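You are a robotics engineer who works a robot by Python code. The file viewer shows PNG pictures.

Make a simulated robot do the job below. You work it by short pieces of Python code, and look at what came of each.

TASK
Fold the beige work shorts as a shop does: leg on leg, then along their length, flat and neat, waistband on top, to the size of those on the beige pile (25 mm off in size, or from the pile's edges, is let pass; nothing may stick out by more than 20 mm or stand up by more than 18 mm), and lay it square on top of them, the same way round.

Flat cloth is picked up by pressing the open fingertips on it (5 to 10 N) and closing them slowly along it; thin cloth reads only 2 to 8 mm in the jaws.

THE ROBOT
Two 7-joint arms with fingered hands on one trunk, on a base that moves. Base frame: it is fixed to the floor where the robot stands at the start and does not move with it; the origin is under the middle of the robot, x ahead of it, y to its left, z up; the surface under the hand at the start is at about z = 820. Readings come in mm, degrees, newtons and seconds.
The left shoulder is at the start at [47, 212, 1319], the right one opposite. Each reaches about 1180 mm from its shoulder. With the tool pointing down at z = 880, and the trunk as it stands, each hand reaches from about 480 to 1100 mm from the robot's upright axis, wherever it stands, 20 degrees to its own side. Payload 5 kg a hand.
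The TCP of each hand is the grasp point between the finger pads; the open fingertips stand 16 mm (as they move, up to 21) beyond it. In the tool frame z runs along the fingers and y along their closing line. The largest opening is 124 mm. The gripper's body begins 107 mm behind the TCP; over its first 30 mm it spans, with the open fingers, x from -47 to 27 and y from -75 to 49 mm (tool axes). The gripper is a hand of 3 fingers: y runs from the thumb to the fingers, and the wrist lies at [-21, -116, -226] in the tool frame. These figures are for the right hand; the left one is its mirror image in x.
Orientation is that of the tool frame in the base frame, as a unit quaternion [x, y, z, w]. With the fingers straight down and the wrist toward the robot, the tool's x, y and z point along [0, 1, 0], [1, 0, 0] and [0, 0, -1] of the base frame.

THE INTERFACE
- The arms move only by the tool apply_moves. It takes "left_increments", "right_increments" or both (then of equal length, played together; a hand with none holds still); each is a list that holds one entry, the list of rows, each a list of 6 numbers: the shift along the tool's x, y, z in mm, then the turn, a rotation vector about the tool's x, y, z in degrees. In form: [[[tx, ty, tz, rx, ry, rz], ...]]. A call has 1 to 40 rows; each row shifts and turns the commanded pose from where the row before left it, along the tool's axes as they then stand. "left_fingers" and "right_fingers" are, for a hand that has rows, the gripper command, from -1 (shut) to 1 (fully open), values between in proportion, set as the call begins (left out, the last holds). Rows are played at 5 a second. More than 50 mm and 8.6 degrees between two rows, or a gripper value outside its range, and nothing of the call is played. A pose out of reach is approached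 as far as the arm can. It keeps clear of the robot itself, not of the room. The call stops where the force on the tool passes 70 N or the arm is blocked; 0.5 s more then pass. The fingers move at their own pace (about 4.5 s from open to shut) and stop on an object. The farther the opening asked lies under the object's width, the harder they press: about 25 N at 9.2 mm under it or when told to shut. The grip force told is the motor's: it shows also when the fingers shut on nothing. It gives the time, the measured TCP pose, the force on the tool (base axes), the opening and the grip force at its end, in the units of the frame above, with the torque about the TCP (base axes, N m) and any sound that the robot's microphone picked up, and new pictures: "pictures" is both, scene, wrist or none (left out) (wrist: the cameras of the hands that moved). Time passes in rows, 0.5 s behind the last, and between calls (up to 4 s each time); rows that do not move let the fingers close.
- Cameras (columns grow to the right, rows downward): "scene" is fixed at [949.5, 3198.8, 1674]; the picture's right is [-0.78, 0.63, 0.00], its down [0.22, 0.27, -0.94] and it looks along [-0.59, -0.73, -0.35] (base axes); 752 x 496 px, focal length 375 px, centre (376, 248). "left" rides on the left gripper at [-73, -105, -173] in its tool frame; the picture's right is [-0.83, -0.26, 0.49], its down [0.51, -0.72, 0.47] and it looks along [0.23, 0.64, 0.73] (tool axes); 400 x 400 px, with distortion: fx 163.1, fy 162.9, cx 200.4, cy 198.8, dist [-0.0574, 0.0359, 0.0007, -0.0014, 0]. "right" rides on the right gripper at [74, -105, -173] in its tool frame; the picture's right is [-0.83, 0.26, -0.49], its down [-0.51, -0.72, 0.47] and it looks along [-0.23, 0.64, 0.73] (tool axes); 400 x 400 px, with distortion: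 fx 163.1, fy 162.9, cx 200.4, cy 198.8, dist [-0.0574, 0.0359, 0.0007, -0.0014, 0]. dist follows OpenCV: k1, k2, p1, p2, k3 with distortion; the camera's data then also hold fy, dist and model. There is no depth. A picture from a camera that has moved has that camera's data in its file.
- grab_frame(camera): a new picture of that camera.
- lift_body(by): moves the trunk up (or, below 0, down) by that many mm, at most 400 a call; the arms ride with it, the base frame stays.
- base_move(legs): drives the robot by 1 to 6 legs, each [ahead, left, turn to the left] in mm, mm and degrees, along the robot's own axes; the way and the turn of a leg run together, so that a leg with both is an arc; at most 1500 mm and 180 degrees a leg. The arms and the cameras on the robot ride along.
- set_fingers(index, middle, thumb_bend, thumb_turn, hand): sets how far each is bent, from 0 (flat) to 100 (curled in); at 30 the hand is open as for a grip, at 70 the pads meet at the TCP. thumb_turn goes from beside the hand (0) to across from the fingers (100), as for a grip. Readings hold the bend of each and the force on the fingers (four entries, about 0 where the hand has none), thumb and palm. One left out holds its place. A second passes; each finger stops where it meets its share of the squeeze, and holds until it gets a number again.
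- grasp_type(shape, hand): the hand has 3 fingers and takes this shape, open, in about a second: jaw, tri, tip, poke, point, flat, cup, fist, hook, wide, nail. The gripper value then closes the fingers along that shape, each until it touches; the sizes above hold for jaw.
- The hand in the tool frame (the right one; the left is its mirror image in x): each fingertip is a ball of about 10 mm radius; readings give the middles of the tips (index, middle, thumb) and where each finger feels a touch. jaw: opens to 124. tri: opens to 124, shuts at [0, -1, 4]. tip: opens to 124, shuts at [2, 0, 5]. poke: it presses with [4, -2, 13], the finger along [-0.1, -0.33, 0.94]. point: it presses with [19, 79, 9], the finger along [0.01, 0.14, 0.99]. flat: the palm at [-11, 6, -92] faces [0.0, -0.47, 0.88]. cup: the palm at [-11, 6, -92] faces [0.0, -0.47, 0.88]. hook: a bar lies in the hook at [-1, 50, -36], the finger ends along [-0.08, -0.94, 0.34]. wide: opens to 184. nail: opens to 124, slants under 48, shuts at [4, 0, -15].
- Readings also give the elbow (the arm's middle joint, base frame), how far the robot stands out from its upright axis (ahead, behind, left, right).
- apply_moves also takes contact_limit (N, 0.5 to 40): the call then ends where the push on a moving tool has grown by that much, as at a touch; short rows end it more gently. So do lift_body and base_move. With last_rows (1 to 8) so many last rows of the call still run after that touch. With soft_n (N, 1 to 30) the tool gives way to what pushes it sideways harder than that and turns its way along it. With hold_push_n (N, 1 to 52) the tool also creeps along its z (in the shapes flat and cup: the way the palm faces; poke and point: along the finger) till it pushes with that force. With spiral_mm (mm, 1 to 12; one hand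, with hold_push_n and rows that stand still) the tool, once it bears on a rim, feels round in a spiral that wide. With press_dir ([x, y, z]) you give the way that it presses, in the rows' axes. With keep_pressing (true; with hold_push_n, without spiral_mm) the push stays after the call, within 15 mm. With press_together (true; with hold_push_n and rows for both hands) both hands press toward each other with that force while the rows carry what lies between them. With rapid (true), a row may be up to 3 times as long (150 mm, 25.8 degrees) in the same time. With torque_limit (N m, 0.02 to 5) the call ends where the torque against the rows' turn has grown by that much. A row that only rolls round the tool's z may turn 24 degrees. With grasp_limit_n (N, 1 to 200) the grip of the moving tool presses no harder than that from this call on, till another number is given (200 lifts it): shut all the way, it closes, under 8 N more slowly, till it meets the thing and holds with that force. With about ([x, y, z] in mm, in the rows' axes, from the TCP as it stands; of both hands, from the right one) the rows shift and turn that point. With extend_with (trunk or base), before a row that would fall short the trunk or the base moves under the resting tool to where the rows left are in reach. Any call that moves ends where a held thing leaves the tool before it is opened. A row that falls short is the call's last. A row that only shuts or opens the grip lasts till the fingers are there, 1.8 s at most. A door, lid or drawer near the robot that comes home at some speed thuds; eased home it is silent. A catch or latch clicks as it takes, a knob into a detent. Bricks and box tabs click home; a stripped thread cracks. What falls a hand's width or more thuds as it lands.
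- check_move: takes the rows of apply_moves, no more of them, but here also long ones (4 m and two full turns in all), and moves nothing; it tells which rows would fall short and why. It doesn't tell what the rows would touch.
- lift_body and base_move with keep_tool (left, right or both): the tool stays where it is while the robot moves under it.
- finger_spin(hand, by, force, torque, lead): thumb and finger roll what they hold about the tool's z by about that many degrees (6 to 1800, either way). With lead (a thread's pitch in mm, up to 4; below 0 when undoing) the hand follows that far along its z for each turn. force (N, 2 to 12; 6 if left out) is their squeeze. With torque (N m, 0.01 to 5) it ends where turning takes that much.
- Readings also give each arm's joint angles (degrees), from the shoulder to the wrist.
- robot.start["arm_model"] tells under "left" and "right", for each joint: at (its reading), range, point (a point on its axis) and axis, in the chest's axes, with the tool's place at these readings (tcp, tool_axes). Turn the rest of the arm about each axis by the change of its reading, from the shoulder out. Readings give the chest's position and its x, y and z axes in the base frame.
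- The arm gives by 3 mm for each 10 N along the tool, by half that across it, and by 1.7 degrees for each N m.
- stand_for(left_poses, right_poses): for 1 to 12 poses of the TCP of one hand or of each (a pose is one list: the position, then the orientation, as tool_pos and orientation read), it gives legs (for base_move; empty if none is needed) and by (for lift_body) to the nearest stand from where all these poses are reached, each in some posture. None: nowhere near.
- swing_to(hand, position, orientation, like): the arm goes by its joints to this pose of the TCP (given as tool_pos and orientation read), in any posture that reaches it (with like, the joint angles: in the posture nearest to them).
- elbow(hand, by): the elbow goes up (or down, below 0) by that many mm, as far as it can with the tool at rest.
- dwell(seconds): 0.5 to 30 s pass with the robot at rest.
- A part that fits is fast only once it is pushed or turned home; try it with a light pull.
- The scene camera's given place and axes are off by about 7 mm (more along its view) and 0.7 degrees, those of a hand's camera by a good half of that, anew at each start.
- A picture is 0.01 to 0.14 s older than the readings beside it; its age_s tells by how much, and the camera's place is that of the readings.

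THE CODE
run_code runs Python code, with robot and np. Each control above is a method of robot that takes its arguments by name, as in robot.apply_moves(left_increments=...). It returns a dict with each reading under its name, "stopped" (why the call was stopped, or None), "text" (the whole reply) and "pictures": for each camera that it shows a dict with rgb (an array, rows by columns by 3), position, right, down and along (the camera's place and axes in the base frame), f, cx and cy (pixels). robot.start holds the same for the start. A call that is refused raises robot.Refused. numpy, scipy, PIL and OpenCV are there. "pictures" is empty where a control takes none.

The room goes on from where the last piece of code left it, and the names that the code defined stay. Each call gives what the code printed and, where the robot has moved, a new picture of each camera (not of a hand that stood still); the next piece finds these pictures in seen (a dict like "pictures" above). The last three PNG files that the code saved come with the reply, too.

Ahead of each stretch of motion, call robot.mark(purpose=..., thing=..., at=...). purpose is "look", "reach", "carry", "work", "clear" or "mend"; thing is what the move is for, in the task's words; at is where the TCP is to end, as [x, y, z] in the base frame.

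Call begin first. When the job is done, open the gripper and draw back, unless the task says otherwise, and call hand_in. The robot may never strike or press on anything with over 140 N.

Request:
begin()

```text
The code runs in /workdir/runs/start0.
time: 0.0
left_tool_pos: [685.1, 196.0, 1062.2]
left_orientation: [0.708, 0.706, -0.002, 0.0]
left_force: [0.0, 0.0, 0.0]
left_moment: [0.0, 0.0, 0.0]
left_opening: 123.8
left_grip_force: 0.1
left_shape: jaw
left_bend: [30.0, 30.0, 30.0, 97.0]
left_finger forces: [0.0, 0.0, 0.0, 0.0, 0.0, 0.0]
left_fingertips: [[-9.6, 70.8, 3.5], [15.9, 70.6, 4.9], [-0.4, -72.3, 2.2]]
left_joint angles: [58.4, 37.0, -28.7, 119.8, 34.3, -100.5, 40.1]
left_elbow: [321.1, 485.9, 1037.0]
right_tool_pos: [570.2, -387.2, 1037.9]
right_orientation: [0.705, 0.709, 0.0, 0.0]
right_force: [0.0, 0.0, 0.0]
right_moment: [0.0, 0.0, 0.0]
right_opening: 123.8
right_grip_force: 0.1
right_shape: jaw
right_bend: [30.0, 30.0, 30.0, 97.0]
right_finger forces: [0.0, 0.1, 0.0, 0.0, 0.1, 0.0]
right_fingertips: [[9.2, 71.3, 3.6], [-15.9, 71.9, 4.9], [-0.4, -71.7, 2.2]]
right_joint angles: [27.2, 47.8, 6.9, 129.8, 45.0, -94.1, 24.2]
right_elbow: [129.1, -569.0, 1009.1]
trunk travel left (down, up): [-505.0, 59.0]
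robot x, y, heading: [-1.2, 1.5, 0.1]
stands out: [780.0, 260.0, 580.0, 660.0]
chest position: [27.7, -0.1, 1325.1]
chest axes: [[0.9468, 0.0, -0.3218], [0.0, 1.0, 0.0], [0.3218, 0.0, 0.9468]]
at 0 s; pictures: scene, right, left
```

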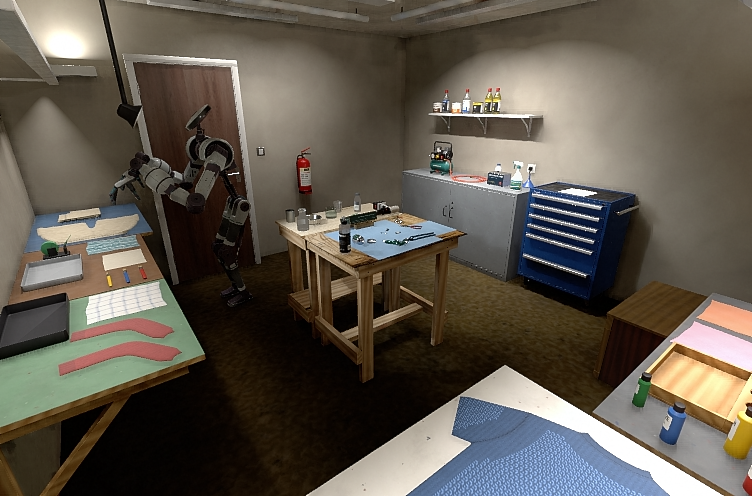

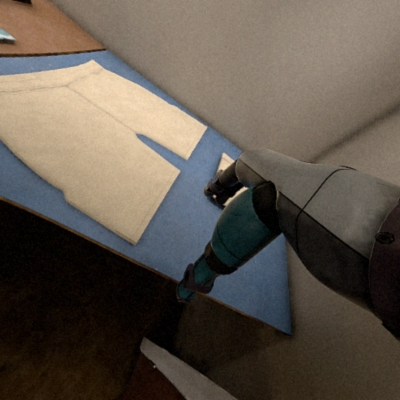

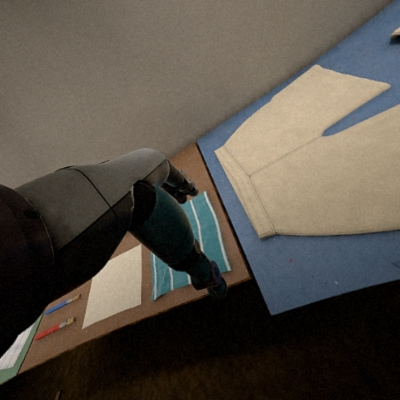

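```python
import cv2, os
from PIL import Image
print(robot.start.keys())
P=robot.start['pictures']
for k,v in P.items():
    print(k,{a:(b if a!='rgb' else b.shape) for a,b in v.items()})
def save(img,name,s=1,crop=None,gain=1):
    a=img
    if crop: a=a[crop[1]:crop[3],crop[0]:crop[2]]
    a=np.clip(a.astype(float)*gain,0,255).astype(np.uint8)
    a=cv2.resize(a,None,fx=s,fy=s,interpolation=cv2.INTER_CUBIC)
    Image.fromarray(a).save(name)
save(P['scene']['rgb'],'s.png',6,(0,170,180,300))
save(P['left']['rgb'],'l.png',2.5,gain=1.3)
save(P['right']['rgb'],'r.png',2.5,gain=1.3)
print(robot.start['arm_model'])
```

```text
dict_keys(['stopped', 'text', 'time', 'left_tool_pos', 'left_orientation', 'left_force', 'left_moment', 'left_opening', 'left_grip_force', 'left_shape', 'left_bend', 'left_finger forces', 'left_fingertips', 'left_joint angles', 'left_elbow', 'right_tool_pos', 'right_orientation', 'right_force', 'right_moment', 'right_opening', 'right_grip_force', 'right_shape', 'right_bend', 'right_finger forces', 'right_fingertips', 'right_joint angles', 'right_elbow', 'trunk travel left (down, up)', 'robot x, y, heading', 'stands out', 'chest position', 'chest axes', 'pictures', 'arm_model'])
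scene {'position': array([ 949.5, 3198.8, 1674. ]), 'right': array([-0.7752,  0.6317,  0.    ]), 'down': array([ 0.2228,  0.2734, -0.9357]), 'along': array([-0.5911, -0.7254, -0.3527]), 'f': 374.8, 'cx': 376.0, 'cy': 248.0, 'age_s': 0.094, 'rgb': (496, 752, 3)}
right {'position': array([ 464.6, -314.8, 1211.6]), 'right': array([ 0.2654, -0.8292,  0.4919]), 'down': array([-0.7192, -0.5101, -0.4719]), 'along': array([ 0.6422, -0.2286, -0.7317]), 'f': 163.1, 'cx': 200.4, 'cy': 198.8, 'fy': 162.9, 'dist': array([-0.0574,  0.0359,  0.0007, -0.0014,  0.    ]), 'model': 'radial', 'age_s': 0.114, 'rgb': (400, 400, 3)}
left {'position': array([ 581.2,  123.4, 1236.2]), 'right': array([-0.2648, -0.8318, -0.4879]), 'down': array([-0.7222,  0.5063, -0.4713]), 'along': array([ 0.639 ,  0.2275, -0.7348]), 'f': 163.1, 'cx': 200.4, 'cy': 198.8, 'fy': 162.9, 'dist': array([-0.0574,  0.0359,  0.0007, -0.0014,  0.    ]), 'model': 'radial', 'age_s': 0.101, 'rgb': (400, 400, 3)}
{'left': {'at': [58.44, 36.98, -28.7, 119.85, 34.28, -100.47, 40.11], 'range': [[-66.0, 170.0], [-23.0, 147.0], [-147.0, 147.0], [2.0, 144.0], [-164.0, 164.0], [-115.0, 115.0], [-172.0, 172.0]], 'point': [[20.0, 127.9, 0.0], [20.0, 211.7, 0.0], [117.7, 298.1, -60.0], [370.9, 485.8, -178.6], [443.3, 408.3, -78.5], [525.3, 218.5, 139.3], [570.7, 218.3, 108.2]], 'axis': [[0.0, -1.0, 0.0], [0.5234, 0.0, 0.8521], [-0.6806, -0.6016, 0.4181], [0.1983, -0.7007, -0.6854], [-0.273, 0.6321, -0.7252], [-0.3664, -0.7653, -0.5292], [-0.8251, 0.0044, 0.565]], 'slides': [False, False, False, False, False, False, False], 'tcp': [706.9, 196.0, -37.5], 'tool_axes': [[0.0032, 1.0, -0.0032], [0.9478, -0.002, 0.3189], [0.3189, -0.004, -0.9478]]}, 'right': {'at': [27.22, 47.77, 6.9, 129.8, 45.0, -94.12, 24.24], 'range': [[-66.0, 170.0], [-23.0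, 147.0], [-147.0, 147.0], [2.0, 144.0], [-164.0, 164.0], [-115.0, 115.0], [-172.0, 172.0]], 'point': [[20.0, -128.0, 0.0], [20.0, -211.7, 0.0], [64.1, -318.0, -85.8], [197.3, -568.9, -266.8], [288.7, -533.0, -159.1], [423.9, -409.2, 78.8], [469.4, -409.0, 47.9]], 'axis': [[0.0, -1.0, 0.0], [-0.8893, 0.0, -0.4574], [0.3074, -0.7405, -0.5976], [-0.443, -0.6672, 0.5988], [0.4502, 0.412, 0.7922], [0.2349, -0.9106, 0.3401], [0.8269, 0.0032, -0.5623]], 'slides': [False, False, False, False, False, False, False], 'tcp': [606.1, -387.2, -97.4], 'tool_axes': [[-0.0044, 1.0, -0.0007], [0.9467, 0.0044, 0.322], [0.322, 0.0007, -0.9467]]}}
at 0 s; pictures: s.png, l.png, r.png
```

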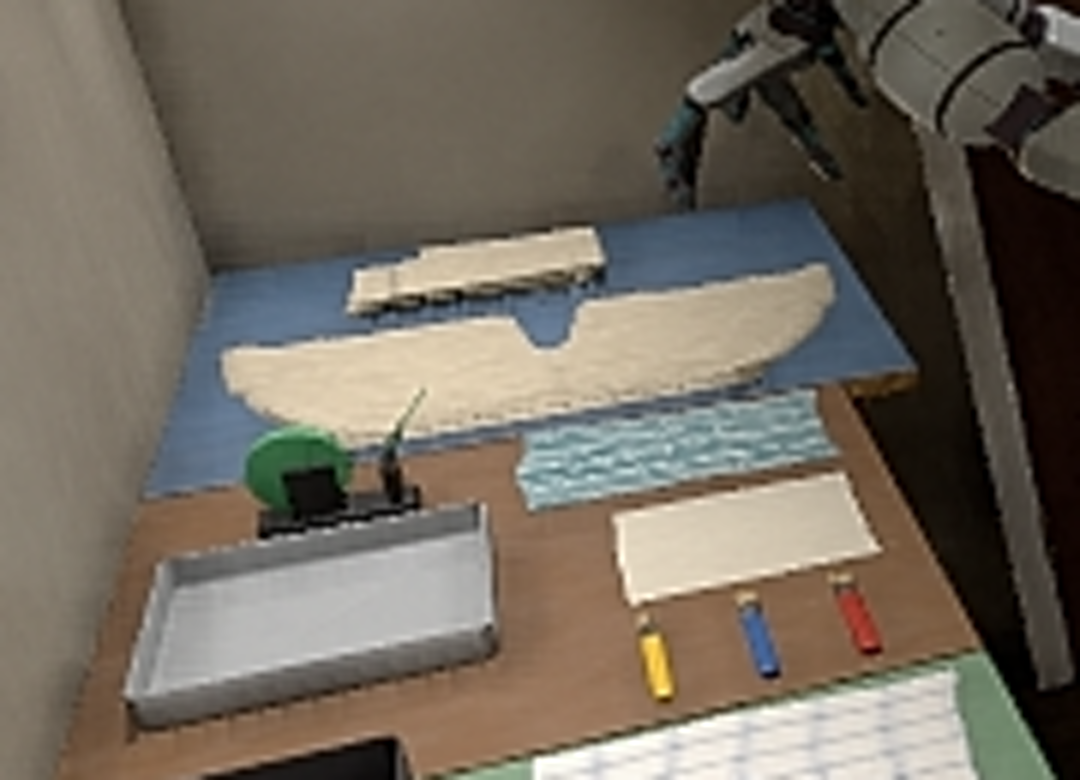

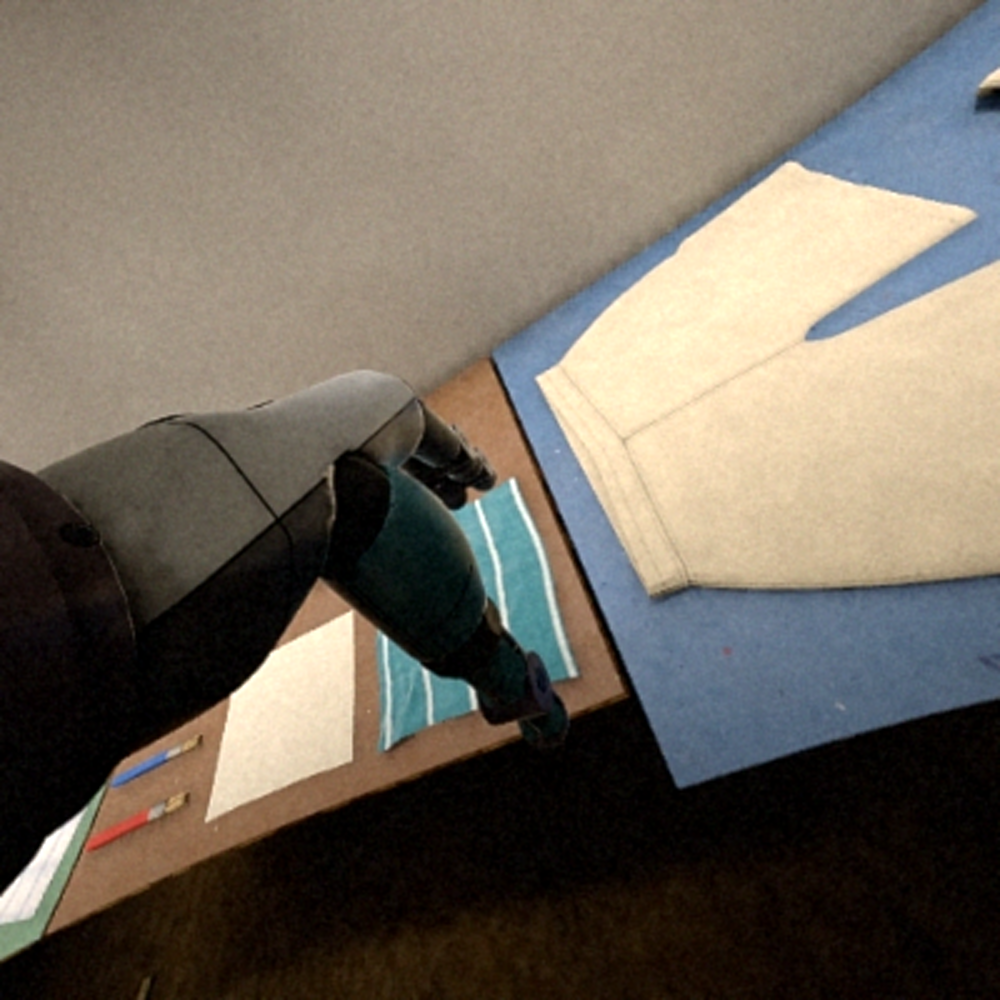

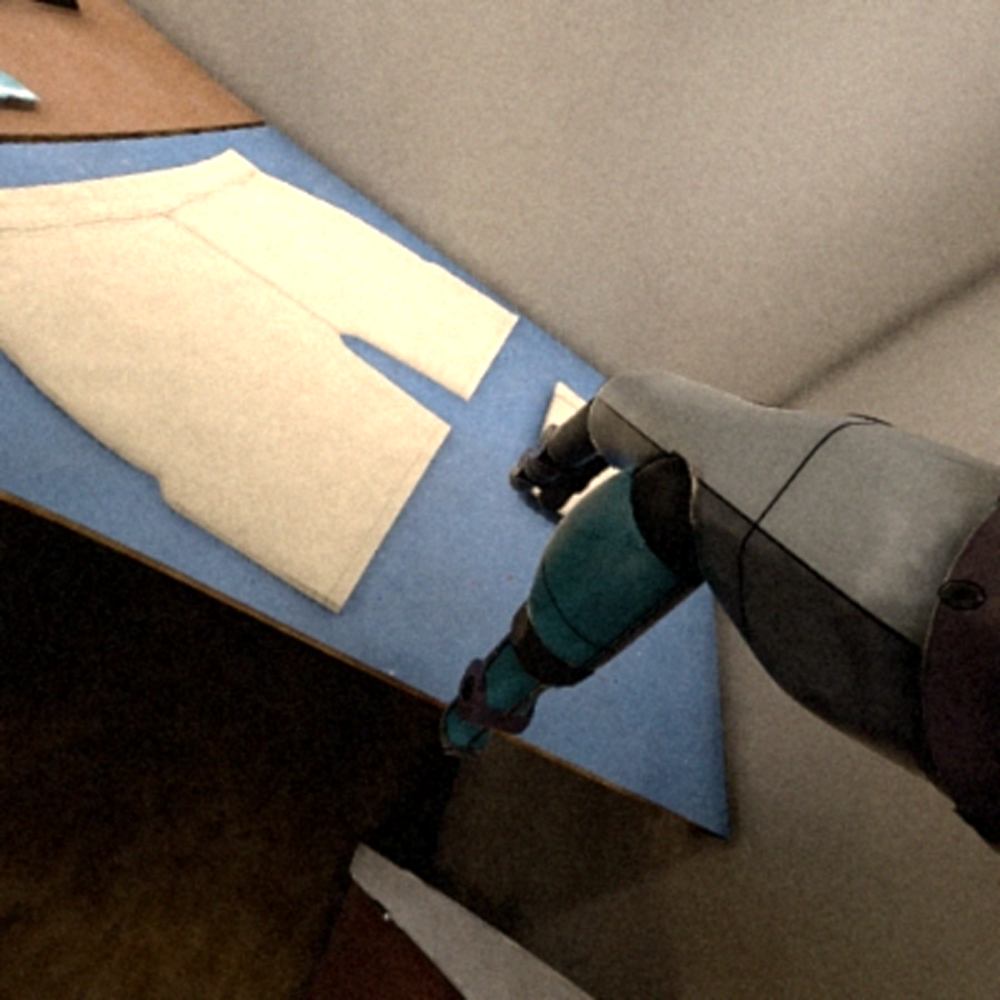

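```python
from scipy.spatial.transform import Rotation as Rot
def proj(c,X):
    X=np.asarray(X,float); d=X-c['position']
    x=d@c['right'];y=d@c['down'];z=d@c['along']
    zz=np.where(z>1,z,np.nan)
    x=x/zz;y=y/zz
    if 'dist' in c:
        k1,k2,p1,p2,k3=c['dist']; r2=x*x+y*y
        f=1+k1*r2+k2*r2*r2
        x,y=x*f+2*p1*x*y+p2*(r2+2*x*x), y*f+p1*(r2+2*y*y)+2*p2*x*y
    return np.stack([c['cx']+c['f']*x,c['cy']+c.get('fy',c['f'])*y],-1)
def ray(c,u,v):
    if 'dist' in c:
        K=np.array([[c['f'],0,c['cx']],[0,c['fy'],c['cy']],[0,0,1]])
        x,y=cv2.undistortPointsIter(np.array([[[u,v]]],float),K,np.array(c['dist']),None,None,(3,100,1e-9))[0,0]
    else: x=(u-c['cx'])/c['f'];y=(v-c['cy'])/c['f']
    d=c['along']+x*c['right']+y*c['down']; return d/np.linalg.norm(d)
def onz(c,u,v,z=820):
    d=ray(c,u,v); return c['position']+d*(z-c['position'][2])/d[2]
def tri(obs):
    A=np.zeros((3,3));b=np.zeros(3)
    for c,u,v in obs:
        d=ray(c,u,v);M=np.eye(3)-np.outer(d,d);A+=M;b+=M@c['position']
    X=np.linalg.solve(A,b)
    return X.round(1),[np.round(proj(c,X)-[u,v],1) for c,u,v in obs]
def ortho(c,name=None,z=820,xr=(350,1250),yr=(-900,300),s=1,gain=1.2,grid=50,pts=None):
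    # up = +x, left = +y
    xs=np.arange(xr[1],xr[0],-1/s); ys=np.arange(yr[1],yr[0],-1/s)
    Y,X=np.meshgrid(ys,xs)
    uv=proj(c,np.stack([X,Y,np.full_like(X,z)],-1))
    uv=np.nan_to_num(uv,nan=-10).astype(np.float32)
    im=cv2.remap(c['rgb'],uv[...,0],uv[...,1],cv2.INTER_CUBIC)
    im=np.clip(im*float(gain),0,255).astype(np.uint8)
    if grid:
        ov=im.copy()
        for x in range(int(np.ceil(xr[0]/grid)*grid),xr[1],grid):
            r=int((xr[1]-x)*s); cv2.line(ov,(0,r),(im.shape[1],r),(255,0,0) if x%100==0 else (0,160,0),1)
        for y in range(int(np.ceil(yr[0]/grid)*grid),yr[1],grid):
            r=int((yr[1]-y)*s); cv2.line(ov,(r,0),(r,im.shape[0]),(255,0,0) if y%100==0 else (0,160,0),1)
        im=cv2.addWeighted(im,.7,ov,.3,0)
        for x in range(int(np.ceil(xr[0]/100)*100),xr[1],100):
            cv2.putText(im,str(x),(2,int((xr[1]-x)*s)-2),0,.45,(255,255,0),1)
        for y in range(int(np.ceil(yr[0]/100)*100),yr[1],100):
            cv2.putText(im,str(y),(int((yr[1]-y)*s)+2,12),0,.45,(255,255,0),1)
    if pts is not None:
        for p in pts: cv2.circle(im,(int((yr[1]-p[1])*s),int((xr[1]-p[0])*s)),3,(255,0,255),1)
    if name: Image.fromarray(im).save(name)
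    return im
ortho(P['left'],'l.png');ortho(P['right'],'r.png');ortho(P['scene'],'s.png',gain=1)
L,R,S=P['left'],P['right'],P['scene']
def px(u,v,s=2.5): return ((u+.5)/s-.5,(v+.5)/s-.5)
for n,l,r in [('crotch',(806,338),(341,335)),('far hem in',(977,215),(469,400)),('far hem out',(793,161),(518,317)),('waist far',(536,378),(231,149)),('waist mid seam',(624,440),(166,213)),('pile corner',(979,88),(558,381))]:
    print(n,tri([(L,*px(*l)),(R,*px(*r))]),onz(L,*px(*l)).round(),onz(R,*px(*r)).round())
```

```text
crotch (array([ 905.1, -151.3,  822.9]), [array([0.2, 0.9]), array([ 0.5, -0.5])]) [ 910. -155.  820.] [ 905. -150.  820.]
far hem in (array([ 934.7, -337.8,  821.8]), [array([-0. , -0.2]), array([-0.1,  0.1])]) [ 936. -339.  820.] [ 937. -338.  820.]
far hem out (array([1186.4, -339.2,  840.2]), [array([-0. , -0.5]), array([-0.2,  0.2])]) [1215. -361.  820.] [1229. -341.  820.]
waist far (array([1091.9,  128.6,  840.4]), [array([0.3, 0.8]), array([ 0.6, -0.8])]) [1124.  128.  820.] [1120.  150.  820.]
waist mid seam (array([907.8,  76.2, 830.8]), [array([0.2, 0.7]), array([ 0.6, -0.5])]) [919.  74. 820.] [917.  86. 820.]
pile corner (array([1080.5, -451.1,  841.9]), [array([ 0.3, -1.6]), array([-0.5,  0.5])]) [1103. -478.  820.] [1123. -461.  820.]
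at 0 s; pictures: l.png, r.png, s.png
```

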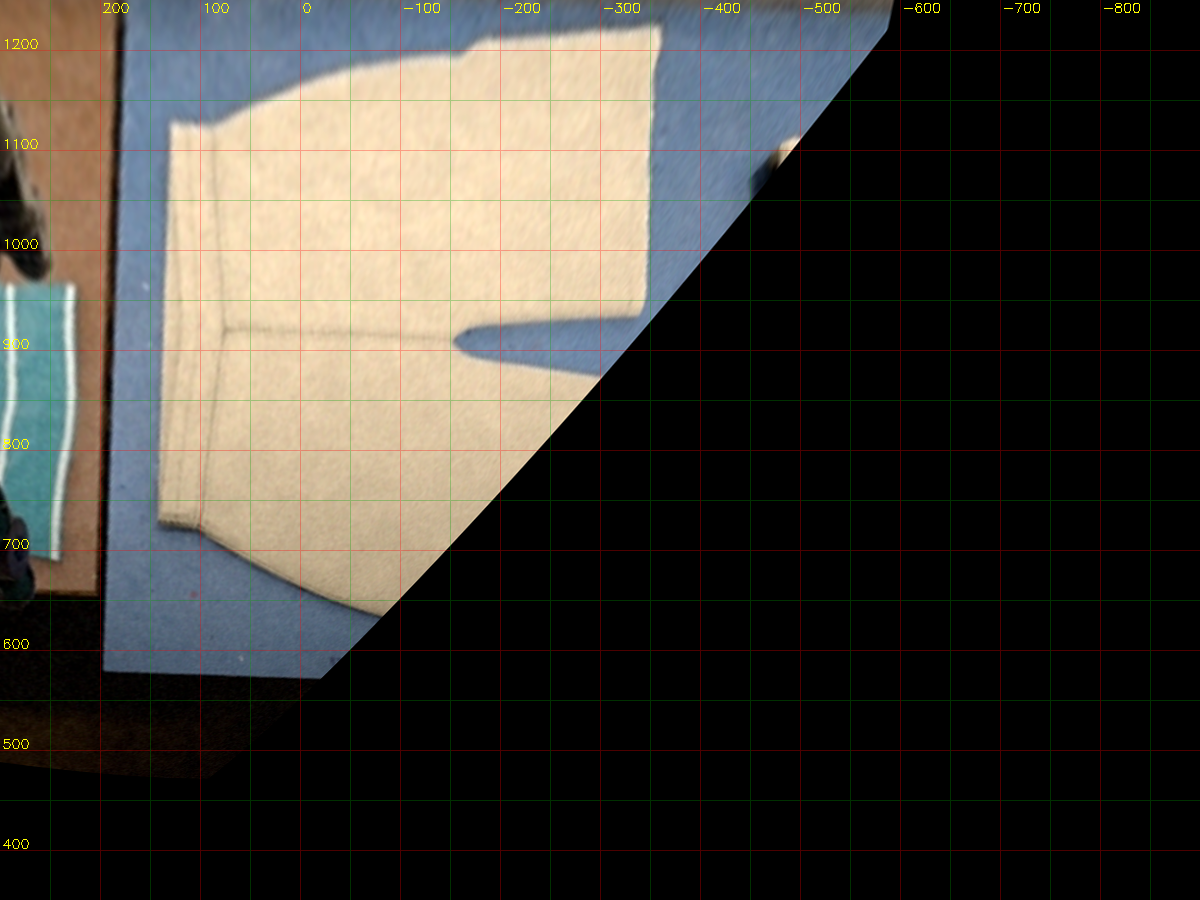

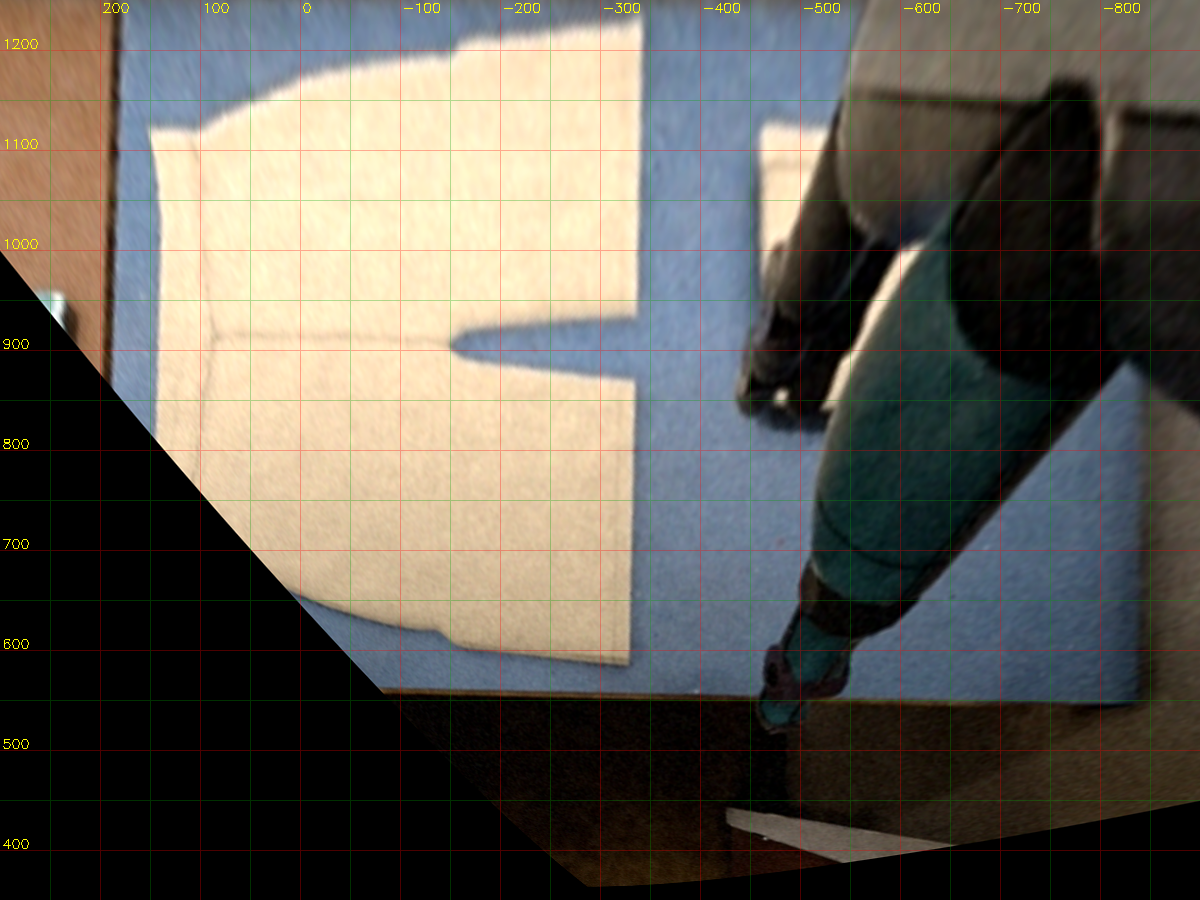

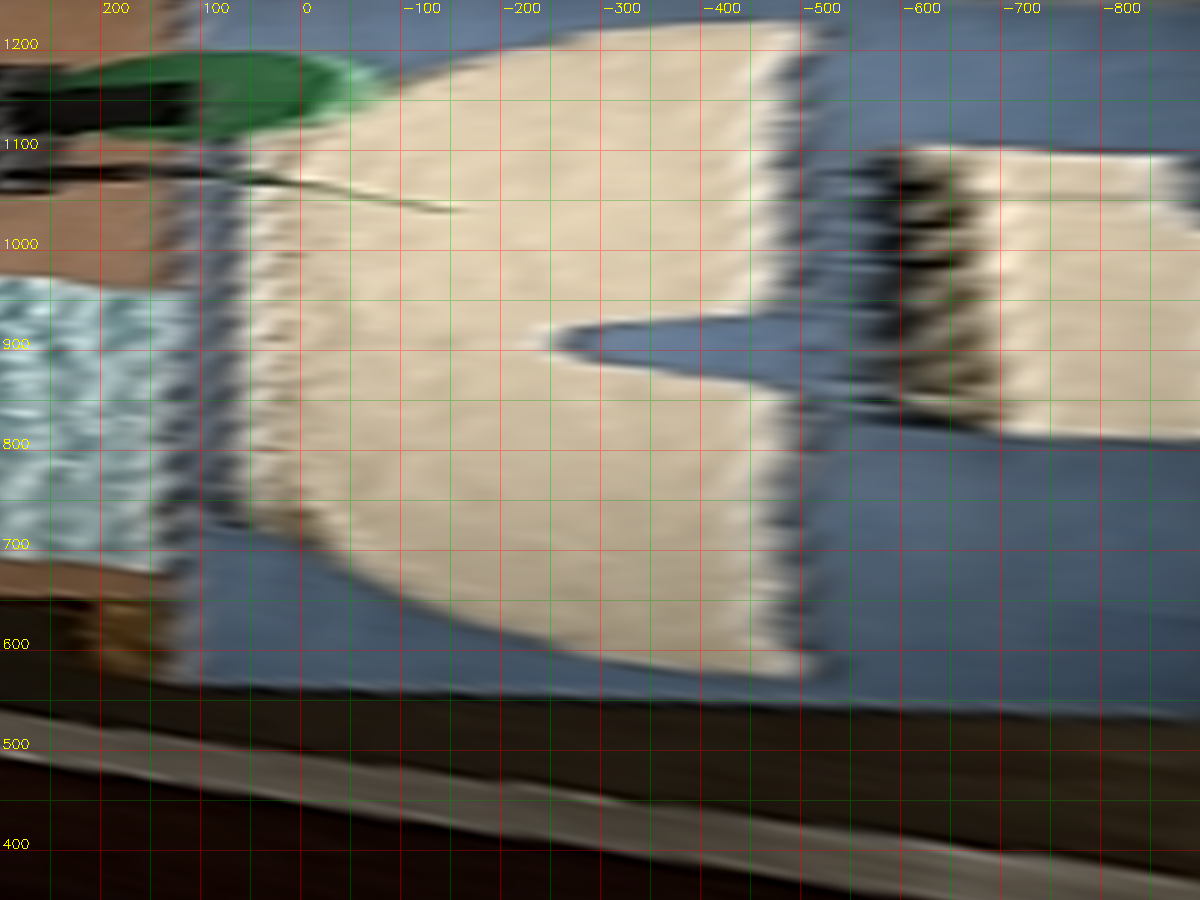

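```python
print('door frame foot',onz(R,*px(357,850),z=0),onz(R,*px(352,875),z=0))
print('table corner',onz(R,*px(730,838)),onz(R,*px(712,590)))
print('scene door foot',onz(S,174,285,z=0),onz(S,258,264,z=0), onz(S,403,205,z=0))
# vertical room corner: azimuth from right camera and scene
for uv in [(790,395),(900,322),(990,262)]:
    d=ray(R,*px(*uv)); print(d[1]/d[0], R['position'][1]+d[1]/d[0]*(1260-R['position'][0]))
print('far table edge',onz(R,*px(270,125)),onz(R,*px(590,368)),onz(L,*px(492,355)),onz(L,*px(900,65)))
save(R['rgb'],'r.png',4,(120,160,400,400),gain=2.5)
save(S['rgb'],'s.png',4,(20,40,300,320),gain=1.6)
save(S['rgb'],'s2.png',16,(50,200,110,230),gain=1)
```

```text
door frame foot [ 384.08154075 -661.41556361    0.        ] [ 344.23988856 -671.66795601    0.        ]
table corner [ 547.84531767 -838.2348375   820.        ] [ 878.92799478 -840.02280467  820.        ]
scene door foot [ 380.40113844 -708.57997346    0.        ] [-4.89520765e+02 -6.92018904e+02 -2.27373675e-13] [-3638.95815222 -1654.07653667     0.        ]
-0.6835080764465727 -858.4623240056039
-0.6790866832811311 -854.9455478818118
-0.6723868162025521 -849.61647360751
far table edge [1253.51849305  178.3114874   820.        ] [1236.73004661 -518.56653473  820.        ] [1254.28629913  174.69197875  820.        ] [1245.4834505  -516.31153051  820.        ]
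at 0 s; pictures: r.png, s.png, s2.png
```

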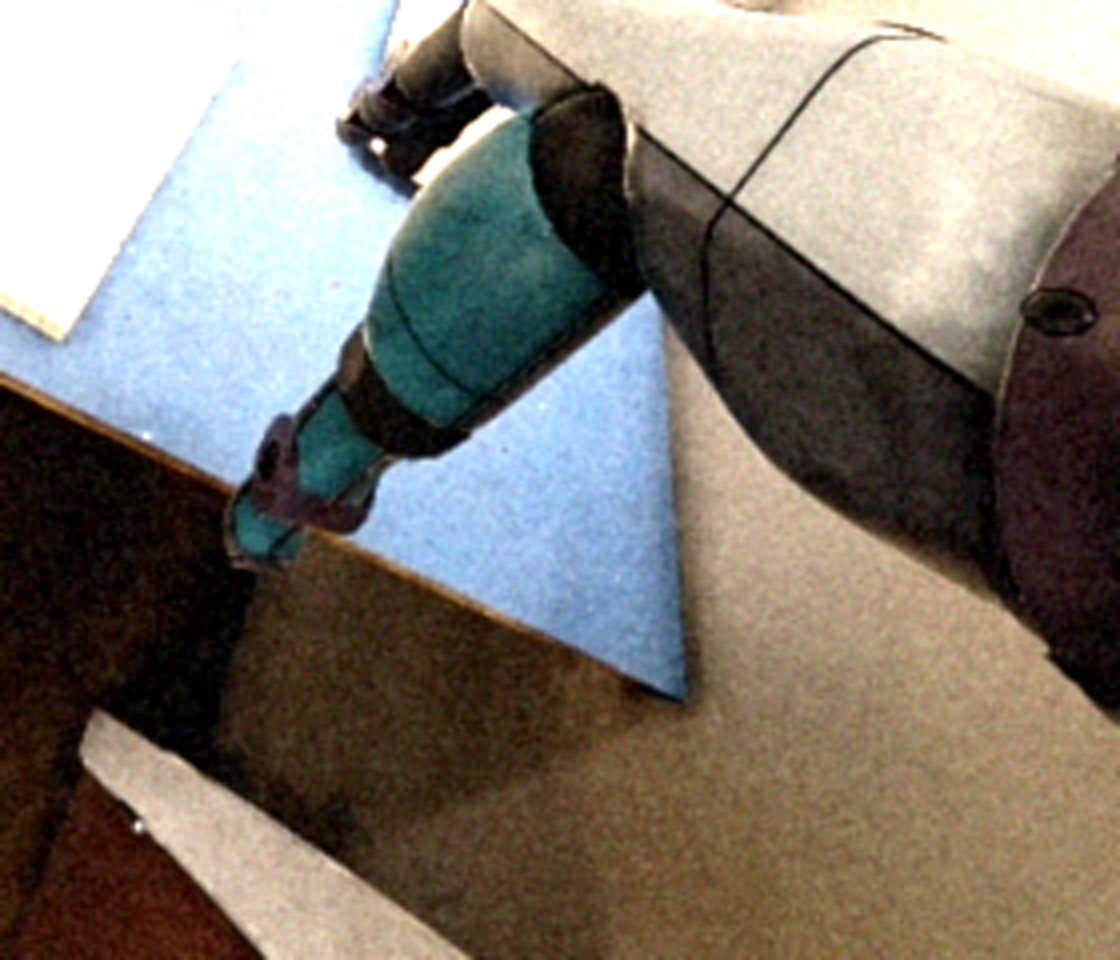

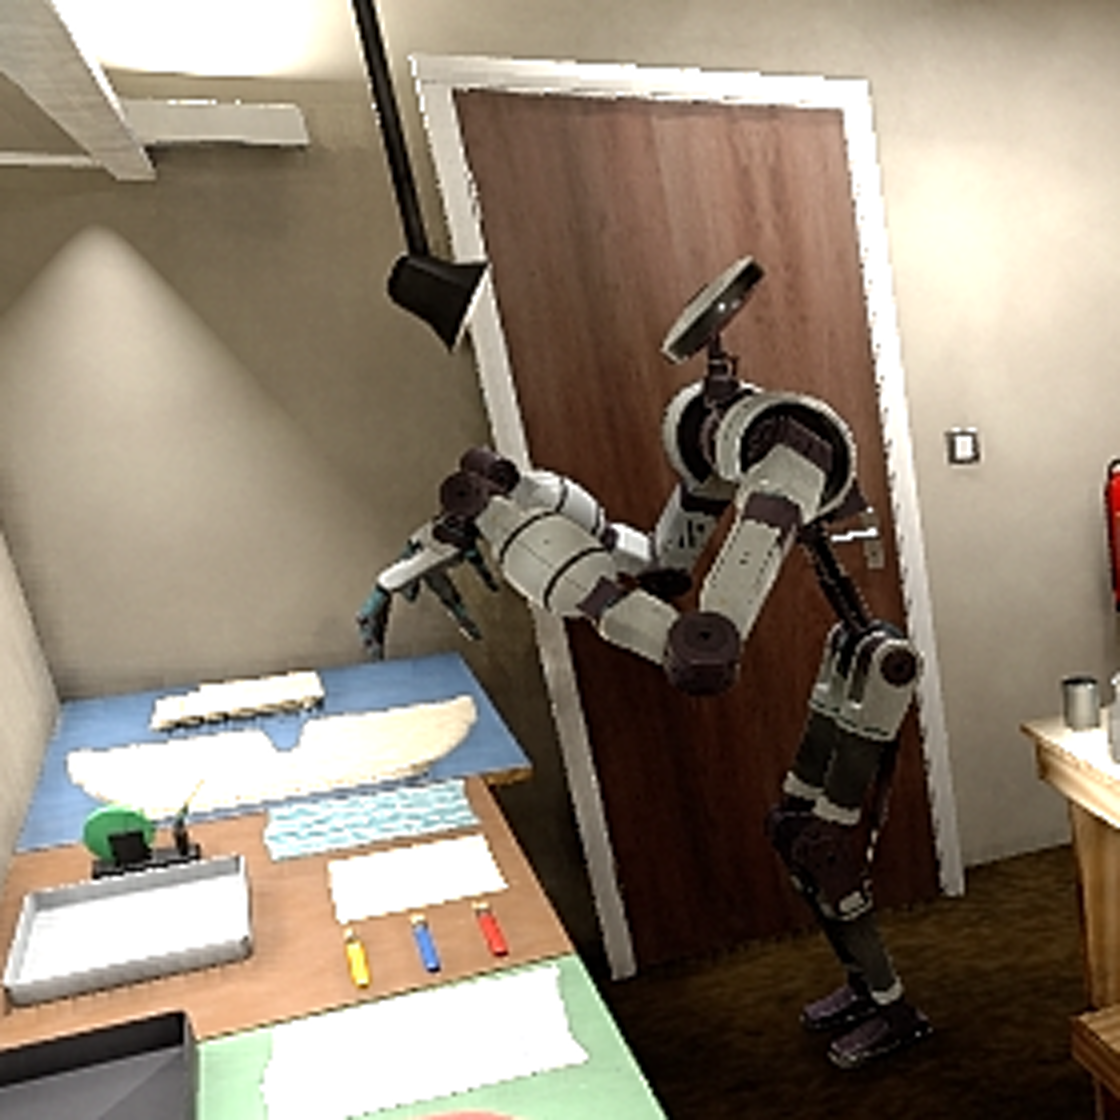

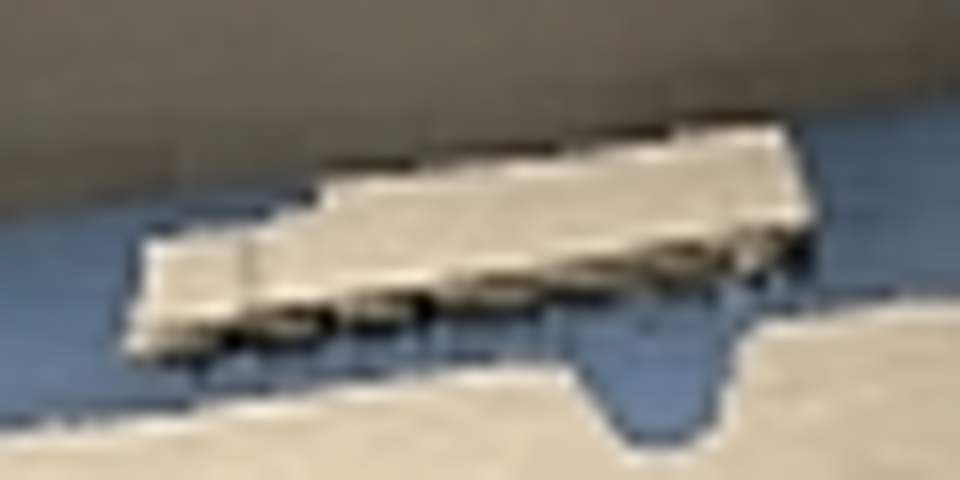

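```python
from scipy.optimize import least_squares
AM=robot.start['arm_model']; st=robot.start
def fk(h,q):
    m=AM[h]; Rm=np.eye(3); t=np.zeros(3); pts=[]
    for i in range(7):
        p=np.array(m['point'][i]); a=np.array(m['axis'][i]); a=a/np.linalg.norm(a)
        pts.append(Rm@p+t)
        Ri=Rot.from_rotvec(a*np.radians(q[i]-m['at'][i])).as_matrix()
        t=t+Rm@(p-Ri@p); Rm=Rm@Ri
    return Rm@np.array(m['tcp'])+t, Rm@np.array(m['tool_axes']).T, pts
C0=np.array(st['chest axes']).T; c0=np.array(st['chest position'])
def chest(base):
    Rz=Rot.from_euler('z',base[2],degrees=True).as_matrix()
    return Rz@c0+np.array([base[0],base[1],0]), Rz@C0
def ori(yaw=0,pitch=0,roll=0):
    # yaw about base z; pitch>0: fingers point forward (toward tool +y); roll about tool y
    R0=np.array([[0,1,0],[1,0,0],[0,0,-1.]]).T
    return Rot.from_euler('z',yaw,degrees=True).as_matrix()@R0@Rot.from_euler('x',-pitch,degrees=True).as_matrix()@Rot.from_euler('y',roll,degrees=True).as_matrix()
def ik(h,p,Rt,base,q0=None,ez=None):
    cp,CR=chest(base); pl=CR.T@(np.array(p)-cp); Rl=CR.T@Rt
    rg=np.array(AM[h]['range']); q0=np.array(AM[h]['at'] if q0 is None else q0,float)
    def f(q):
        a,b,pts=fk(h,q)
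        r=[(a-pl),300*Rot.from_matrix(b@Rl.T).as_rotvec(),0.01*(q-q0)]
        if ez is not None: r.append([0.02*((CR@pts[3]+cp)[2]-ez)])
        return np.concatenate(r)
    s=least_squares(f,np.clip(q0,rg[:,0]+3,rg[:,1]-3),bounds=(rg[:,0]+2,rg[:,1]-2))
    a,b,pts=fk(h,s.x)
    return s.x.round(0),round(np.linalg.norm(s.fun[:6]),1),(CR@pts[3]+cp).round(),(CR@pts[5]+cp).round()
print(ori(0,30)[:,2])
for base in [(0,0,0),(150,-50,0),(200,-100,10)]:
    print(base)
    for n,h,p,o in [('g1','left',(750,110,830),ori()),('g1','right',(620,-305,830),ori()),('drag','right',(470,-305,880),ori()),
        ('rel','left',(920,110,850),ori(0,-25)),('rel','right',(1020,-305,850),ori(0,-25)),
        ('g2','left',(785,-130,830),ori(90)),('g2f','left',(785,-130,830),ori(-90)),('g2','right',(1020,-130,830),ori(90)),
        ('hang','left',(1130,-490,1130),ori(0)),('hang','right',(1130,-725,1130),ori(0)),
        ('fin','left',(850,-490,880),ori(0,40)),('finf','left',(850,-490,880),ori(-180,-40)),('fin','right',(850,-725,880),ori(0,40))]:
        print(' ',n,h,*ik(h,p,o,base))
```

```text
[ 0.5        0.        -0.8660254]
(0, 0, 0)
  g1 left [ 51.  27. -41. 100.  17. -78.  42.] 0.0 [300. 407. 961.] [ 634.  131. 1056.]
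  g1 right [ 23.  35. -10. 117.  23. -76.  24.] 0.0 [ 110. -483.  928.] [ 504. -326. 1056.]
  drag right [  4.  39.   2. 139.  24. -81.  27.] 0.0 [ -17. -512.  950.] [ 354. -326. 1106.]
  rel left [ 80.   6. -38.  38.  32. -81.  17.] 0.0 [ 481.  240. 1117.] [ 910.  131. 1103.]
  rel right [ 92.   8. -24.   9.  26. -63.  -4.] 55.4 [ 511. -267. 1211.] [ 940. -317. 1111.]
  g2 left [  72.  -21.  -37.   37.  -13. -113.  122.] 5.1 [ 415.   20. 1078.] [ 767. -247. 1053.]
  g2f left [ 67.   1. -37.  59.  59. -79. -59.] 0.0 [ 420.  200. 1018.] [ 806.  -14. 1056.]
  g2 right [ 91.   5. -49.   9.  87. -69. -98.] 82.1 [ 509. -226. 1192.] [ 936. -238. 1075.]
  hang left [108. -21. -90.  24.  55. -44.  60.] 223.6 [ 480.    7. 1311.] [ 817. -281. 1306.]
  hang right [105.  30. -23.   9.  42. -46. -30.] 146.8 [ 469. -440. 1321.] [ 859. -650. 1323.]
  fin left [ 78. -21. -90.  46. -20. -61.  99.] 69.7 [ 420.    7. 1098.] [ 598. -385.  993.]
  finf left [  93.  -21.  -90.   40.   73.  -65. -121.] 136.8 [ 464.    7. 1200.] [ 702. -361. 1132.]
  fin right [ 48.  30.  28.  54.  74. -42. -68.] 0.0 [ 273. -467.  981.] [ 616. -746.  978.]
(150, -50, 0)
  g1 left [ 36.  39. -37. 122.  15. -81.  48.] 0.0 [336. 444. 957.] [ 634.  131. 1056.]
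  g1 right [  4.  35.  -8. 136.  15. -79.  30.] 0.0 [ 134. -535.  929.] [ 504. -326. 1056.]
  drag right [-16.  49.   1. 142.  24. -64.  37.] 89.9 [  45. -621. 1039.] [ 418. -382. 1049.]
  rel left [ 62.  23. -37.  81.  36. -95.  29.] 0.0 [ 525.  330. 1012.] [ 910.  131. 1103.]
  rel right [ 69.  16. -23.  57.  26. -90.   9.] 0.0 [ 574. -381. 1047.] [1010. -326. 1103.]
  g2 left [  36.  -21.  -25.   87.  -51. -113.   98.] 56.9 [355. -24. 906.] [ 734. -218. 1029.]
  g2f left [ 54.  16. -43.  93.  62. -80. -43.] 0.0 [486. 274. 953.] [ 806.  -14. 1056.]
  g2 right [ 72.   5. -17.  42.  54. -88. -82.] 0.0 [ 601. -294. 1062.] [1041. -246. 1056.]
  hang left [110. -21. -90.  31.  58. -58.  61.] 103.8 [ 630.  -43. 1327.] [ 931. -369. 1332.]
  hang right [106.  31.  -9.   9.  29. -62. -33.] 22.0 [ 609. -506. 1335.] [ 991. -731. 1351.]
  fin left [ 64. -21. -83.  61. -34. -79.  89.] 0.0 [ 511.  -40. 1018.] [ 616. -469.  978.]
  finf left [  91.  -21.  -90.   51.   70.  -78. -108.] 48.6 [ 609.  -43. 1184.] [ 771. -452. 1130.]
  fin right [ 9. 66. -6. 85. 39.  4. 27.] 0.0 [ 199. -698. 1120.] [ 616. -746.  978.]
(200, -100, 10)
  g1 left [ 37.  38. -41. 123.  17. -79.  42.] 0.0 [306. 411. 953.] [ 634.  131. 1056.]
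  g1 right [ -9.  38.  -5. 142.   7. -76.  43.] 23.5 [ 190. -615.  968.] [ 523. -331. 1040.]
  drag right [-35.  -6.  22. 142.  34. -48. -17.] 134.8 [ -82. -326. 1008.] [ 353. -399.  970.]
  rel left [ 62.  19. -41.  84.  36. -96.  26.] 0.0 [ 516.  308. 1004.] [ 910.  131. 1103.]
  rel right [ 56.  27. -18.  78.  30. -97.  20.] 0.0 [ 601. -457.  996.] [1010. -326. 1103.]
  g2 left [  28.  -21.  -34.   94.  -53. -113.   94.] 53.2 [343. -53. 890.] [ 728. -221. 1030.]
  g2f left [ 53.  14. -48.  97.  63. -83. -45.] 0.0 [473. 255. 943.] [ 806.  -14. 1056.]
  g2 right [ 59.  17. -18.  68.  60. -89. -67.] 0.0 [ 623. -375.  989.] [1041. -246. 1056.]
  hang left [110. -21. -90.  46.  57. -60.  66.] 102.8 [ 672.  -10. 1329.] [ 941. -362. 1334.]
  hang right [ 78.  49.  -4.  52.  41. -81. -16.] 0.0 [ 631. -603. 1186.] [1014. -746. 1355.]
  fin left [ 59. -21. -89.  71. -37. -81.  85.] 0.0 [520. -36. 987.] [ 616. -469.  978.]
  finf left [ 30. -21. -38.  92.   1. -91. 170.] 284.2 [357. -53. 895.] [ 723. -256. 1040.]
  fin right [-24.  53.  30.  99.  40.   0.  20.] 0.0 [ 190. -715. 1096.] [ 616. -746.  978.]
at 0 s; pictures: none, as the robot has not moved
```

```python
cur=dict(robot.start); LOG=[]; PICS=[dict(P)]
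def pose(h): return np.array(cur[h+'_tool_pos'],float), Rot.from_quat(cur[h+'_orientation']).as_matrix()
def show(r,hs=('left','right')):
    print('t',r['time'],'stopped',r['stopped'],'base',r.get('robot x, y, heading'),'out',r.get('stands out'))
    for h in hs:
        print(' ',h,r[h+'_tool_pos'],'F',r[h+'_force'],'open',r[h+'_opening'],'grip',r[h+'_grip_force'],'ff',r[h+'_finger forces'],'elb',r[h+'_elbow'],'q',r[h+'_joint angles'])
def upd(r,quiet=False):
    global cur
    cur=r; LOG.append(r)
    if r.get('pictures'): PICS.append(r['pictures'])
    if not quiet: show(r)
    return r
def rows_from(h,poses):
    p,Rm=pose(h); out=[]
    for q,Rq in poses:
        out.append(list(map(float,np.r_[Rm.T@(np.array(q)-p),np.degrees(Rot.from_matrix(Rm.T@Rq).as_rotvec())])))
        p,Rm=np.array(q,float),Rq
    return out
def ease(n):
    t=np.arange(1,n+1)/n
    return 0.35*t+0.65*(3*t**2-2*t**3)
from scipy.interpolate import PchipInterpolator
from scipy.spatial.transform import Slerp
def curve(h,wps,ts,n):
    p,Rm=pose(h); ps=[p]+[np.array(w[0],float) for w in wps]; Rs=[Rm]
    for w in wps: Rs.append(Rs[-1] if w[1] is None else w[1])
    f=PchipInterpolator(ts,np.array(ps)); sl=Slerp(ts,Rot.from_matrix(np.array(Rs)))
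    return [(f(t),sl(min(t,1)).as_matrix()) for t in ease(n)]
def plan(left=None,right=None,step=30,turn=6,n=None):
    W={h:w for h,w in (('left',left),('right',right)) if w}
    seg=None
    for h,w in W.items():
        p,Rm=pose(h); s=[]
        for q,Rq in w:
            Rq=Rm if Rq is None else Rq
            s.append(max(np.linalg.norm(np.array(q)-p)/step,np.degrees(Rot.from_matrix(Rm.T@Rq).magnitude())/turn,1e-3)); p,Rm=np.array(q,float),Rq
        seg=np.array(s) if seg is None else np.maximum(seg,s)
    ts=np.r_[0,np.cumsum(seg)]/seg.sum(); ts[-1]=1
    n=n or max(2,int(np.ceil(seg.sum())))
    return {h+'_increments':[rows_from(h,curve(h,w,ts,n))] for h,w in W.items()}
def go(left=None,right=None,step=30,turn=6,n=None,**kw):
    return upd(robot.apply_moves(**plan(left,right,step,turn,n),**kw))
def chk(left=None,right=None,step=30,turn=6,n=None):
    r=robot.check_move(**plan(left,right,step,turn,n)); print(r['text'] if isinstance(r,dict) and 'text' in r else r)
def fing(mm): return mm/62-1
Lw=[((768,115,905),ori())]; Rw=[((636,-305,905),ori())]
chk(Lw,Rw)
robot.mark(purpose='reach',thing='beige work shorts: waist corner and hem corner of the near leg',at=[636,-305,905])
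r=go(Lw,Rw,step=22,left_fingers=fing(55),right_fingers=fing(55))
print(r['left_fingertips'],r['right_fingertips'])
```

```text
every row is in reach
left fingertips at the last pose, as now bent (base frame): [[839.0, 106.0, 901.0], [839.0, 131.0, 900.0], [696.0, 115.0, 903.0]]
right fingertips at the last pose, as now bent (base frame): [[707.0, -296.0, 901.0], [708.0, -321.0, 900.0], [564.0, -305.0, 903.0]]
t 2.3 stopped None base [-1.2, 1.5, 0.1] out [850.0, 260.0, 500.0, 590.0]
  left [768.2, 114.8, 905.6] F [-0.1, 0.2, 0.3] open 55.7 grip 0.1 ff [0.1, 0.0, 0.0, 0.1, 0.0, 0.1] elb [333.0, 407.0, 987.0] q [56.0, 26.8, -38.9, 101.4, 21.1, -84.4, 39.9]
  right [636.4, -304.8, 905.2] F [-0.1, -0.5, -0.3] open 55.0 grip 0.1 ff [0.0, 0.1, 0.1, 0.0, 0.1, 0.1] elb [155.9, -501.0, 951.1] q [30.0, 37.9, -10.5, 120.1, 27.9, -84.3, 25.7]
[[-8.2, 36.9, 5.0], [13.9, 38.1, 5.4], [0.1, -39.7, 3.5]] [[8.2, 36.2, 5.5], [-14.8, 37.5, 4.6], [-0.6, -38.2, 3.3]]
at 2 s; pictures: scene, right, left
```

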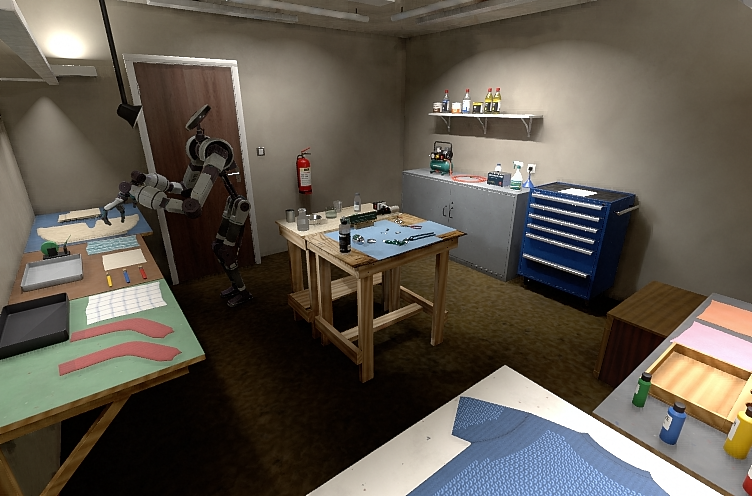

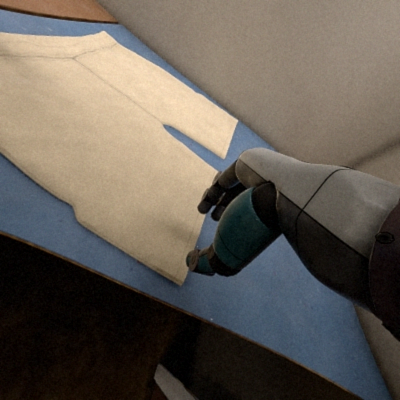

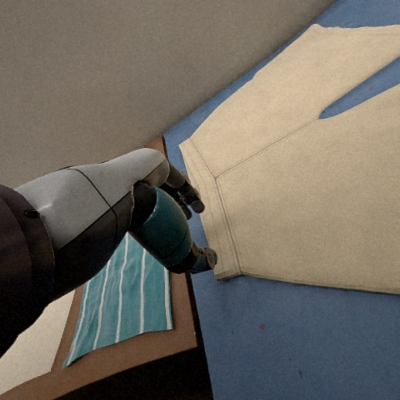

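```python
def avg(cam,n=4):
    ims=[]
    for i in range(n):
        g=robot.grab_frame(camera=cam)
        c=g['pictures'][cam] if 'pictures' in g else g
        ims.append(c['rgb'].astype(float))
    c=dict(c); c['rgb']=np.mean(ims,0).round().astype(np.uint8); return c
L1,R1=avg('left'),avg('right')
ortho(L1,'l.png',z=824,xr=(520,1270),yr=(-420,230),s=1.5,gain=1.5)
ortho(R1,'r.png',z=824,xr=(520,1270),yr=(-420,230),s=1.5,gain=1.5)
a=cv2.resize(L1['rgb'][200:320,170:290],None,fx=5,fy=5,interpolation=cv2.INTER_CUBIC);b=cv2.resize(R1['rgb'][190:310,110:230],None,fx=5,fy=5,interpolation=cv2.INTER_CUBIC)
save(np.hstack([a,b]),'z.png',1,gain=1.7)
```

```text
at 2 s; pictures: l.png, r.png, z.png
```

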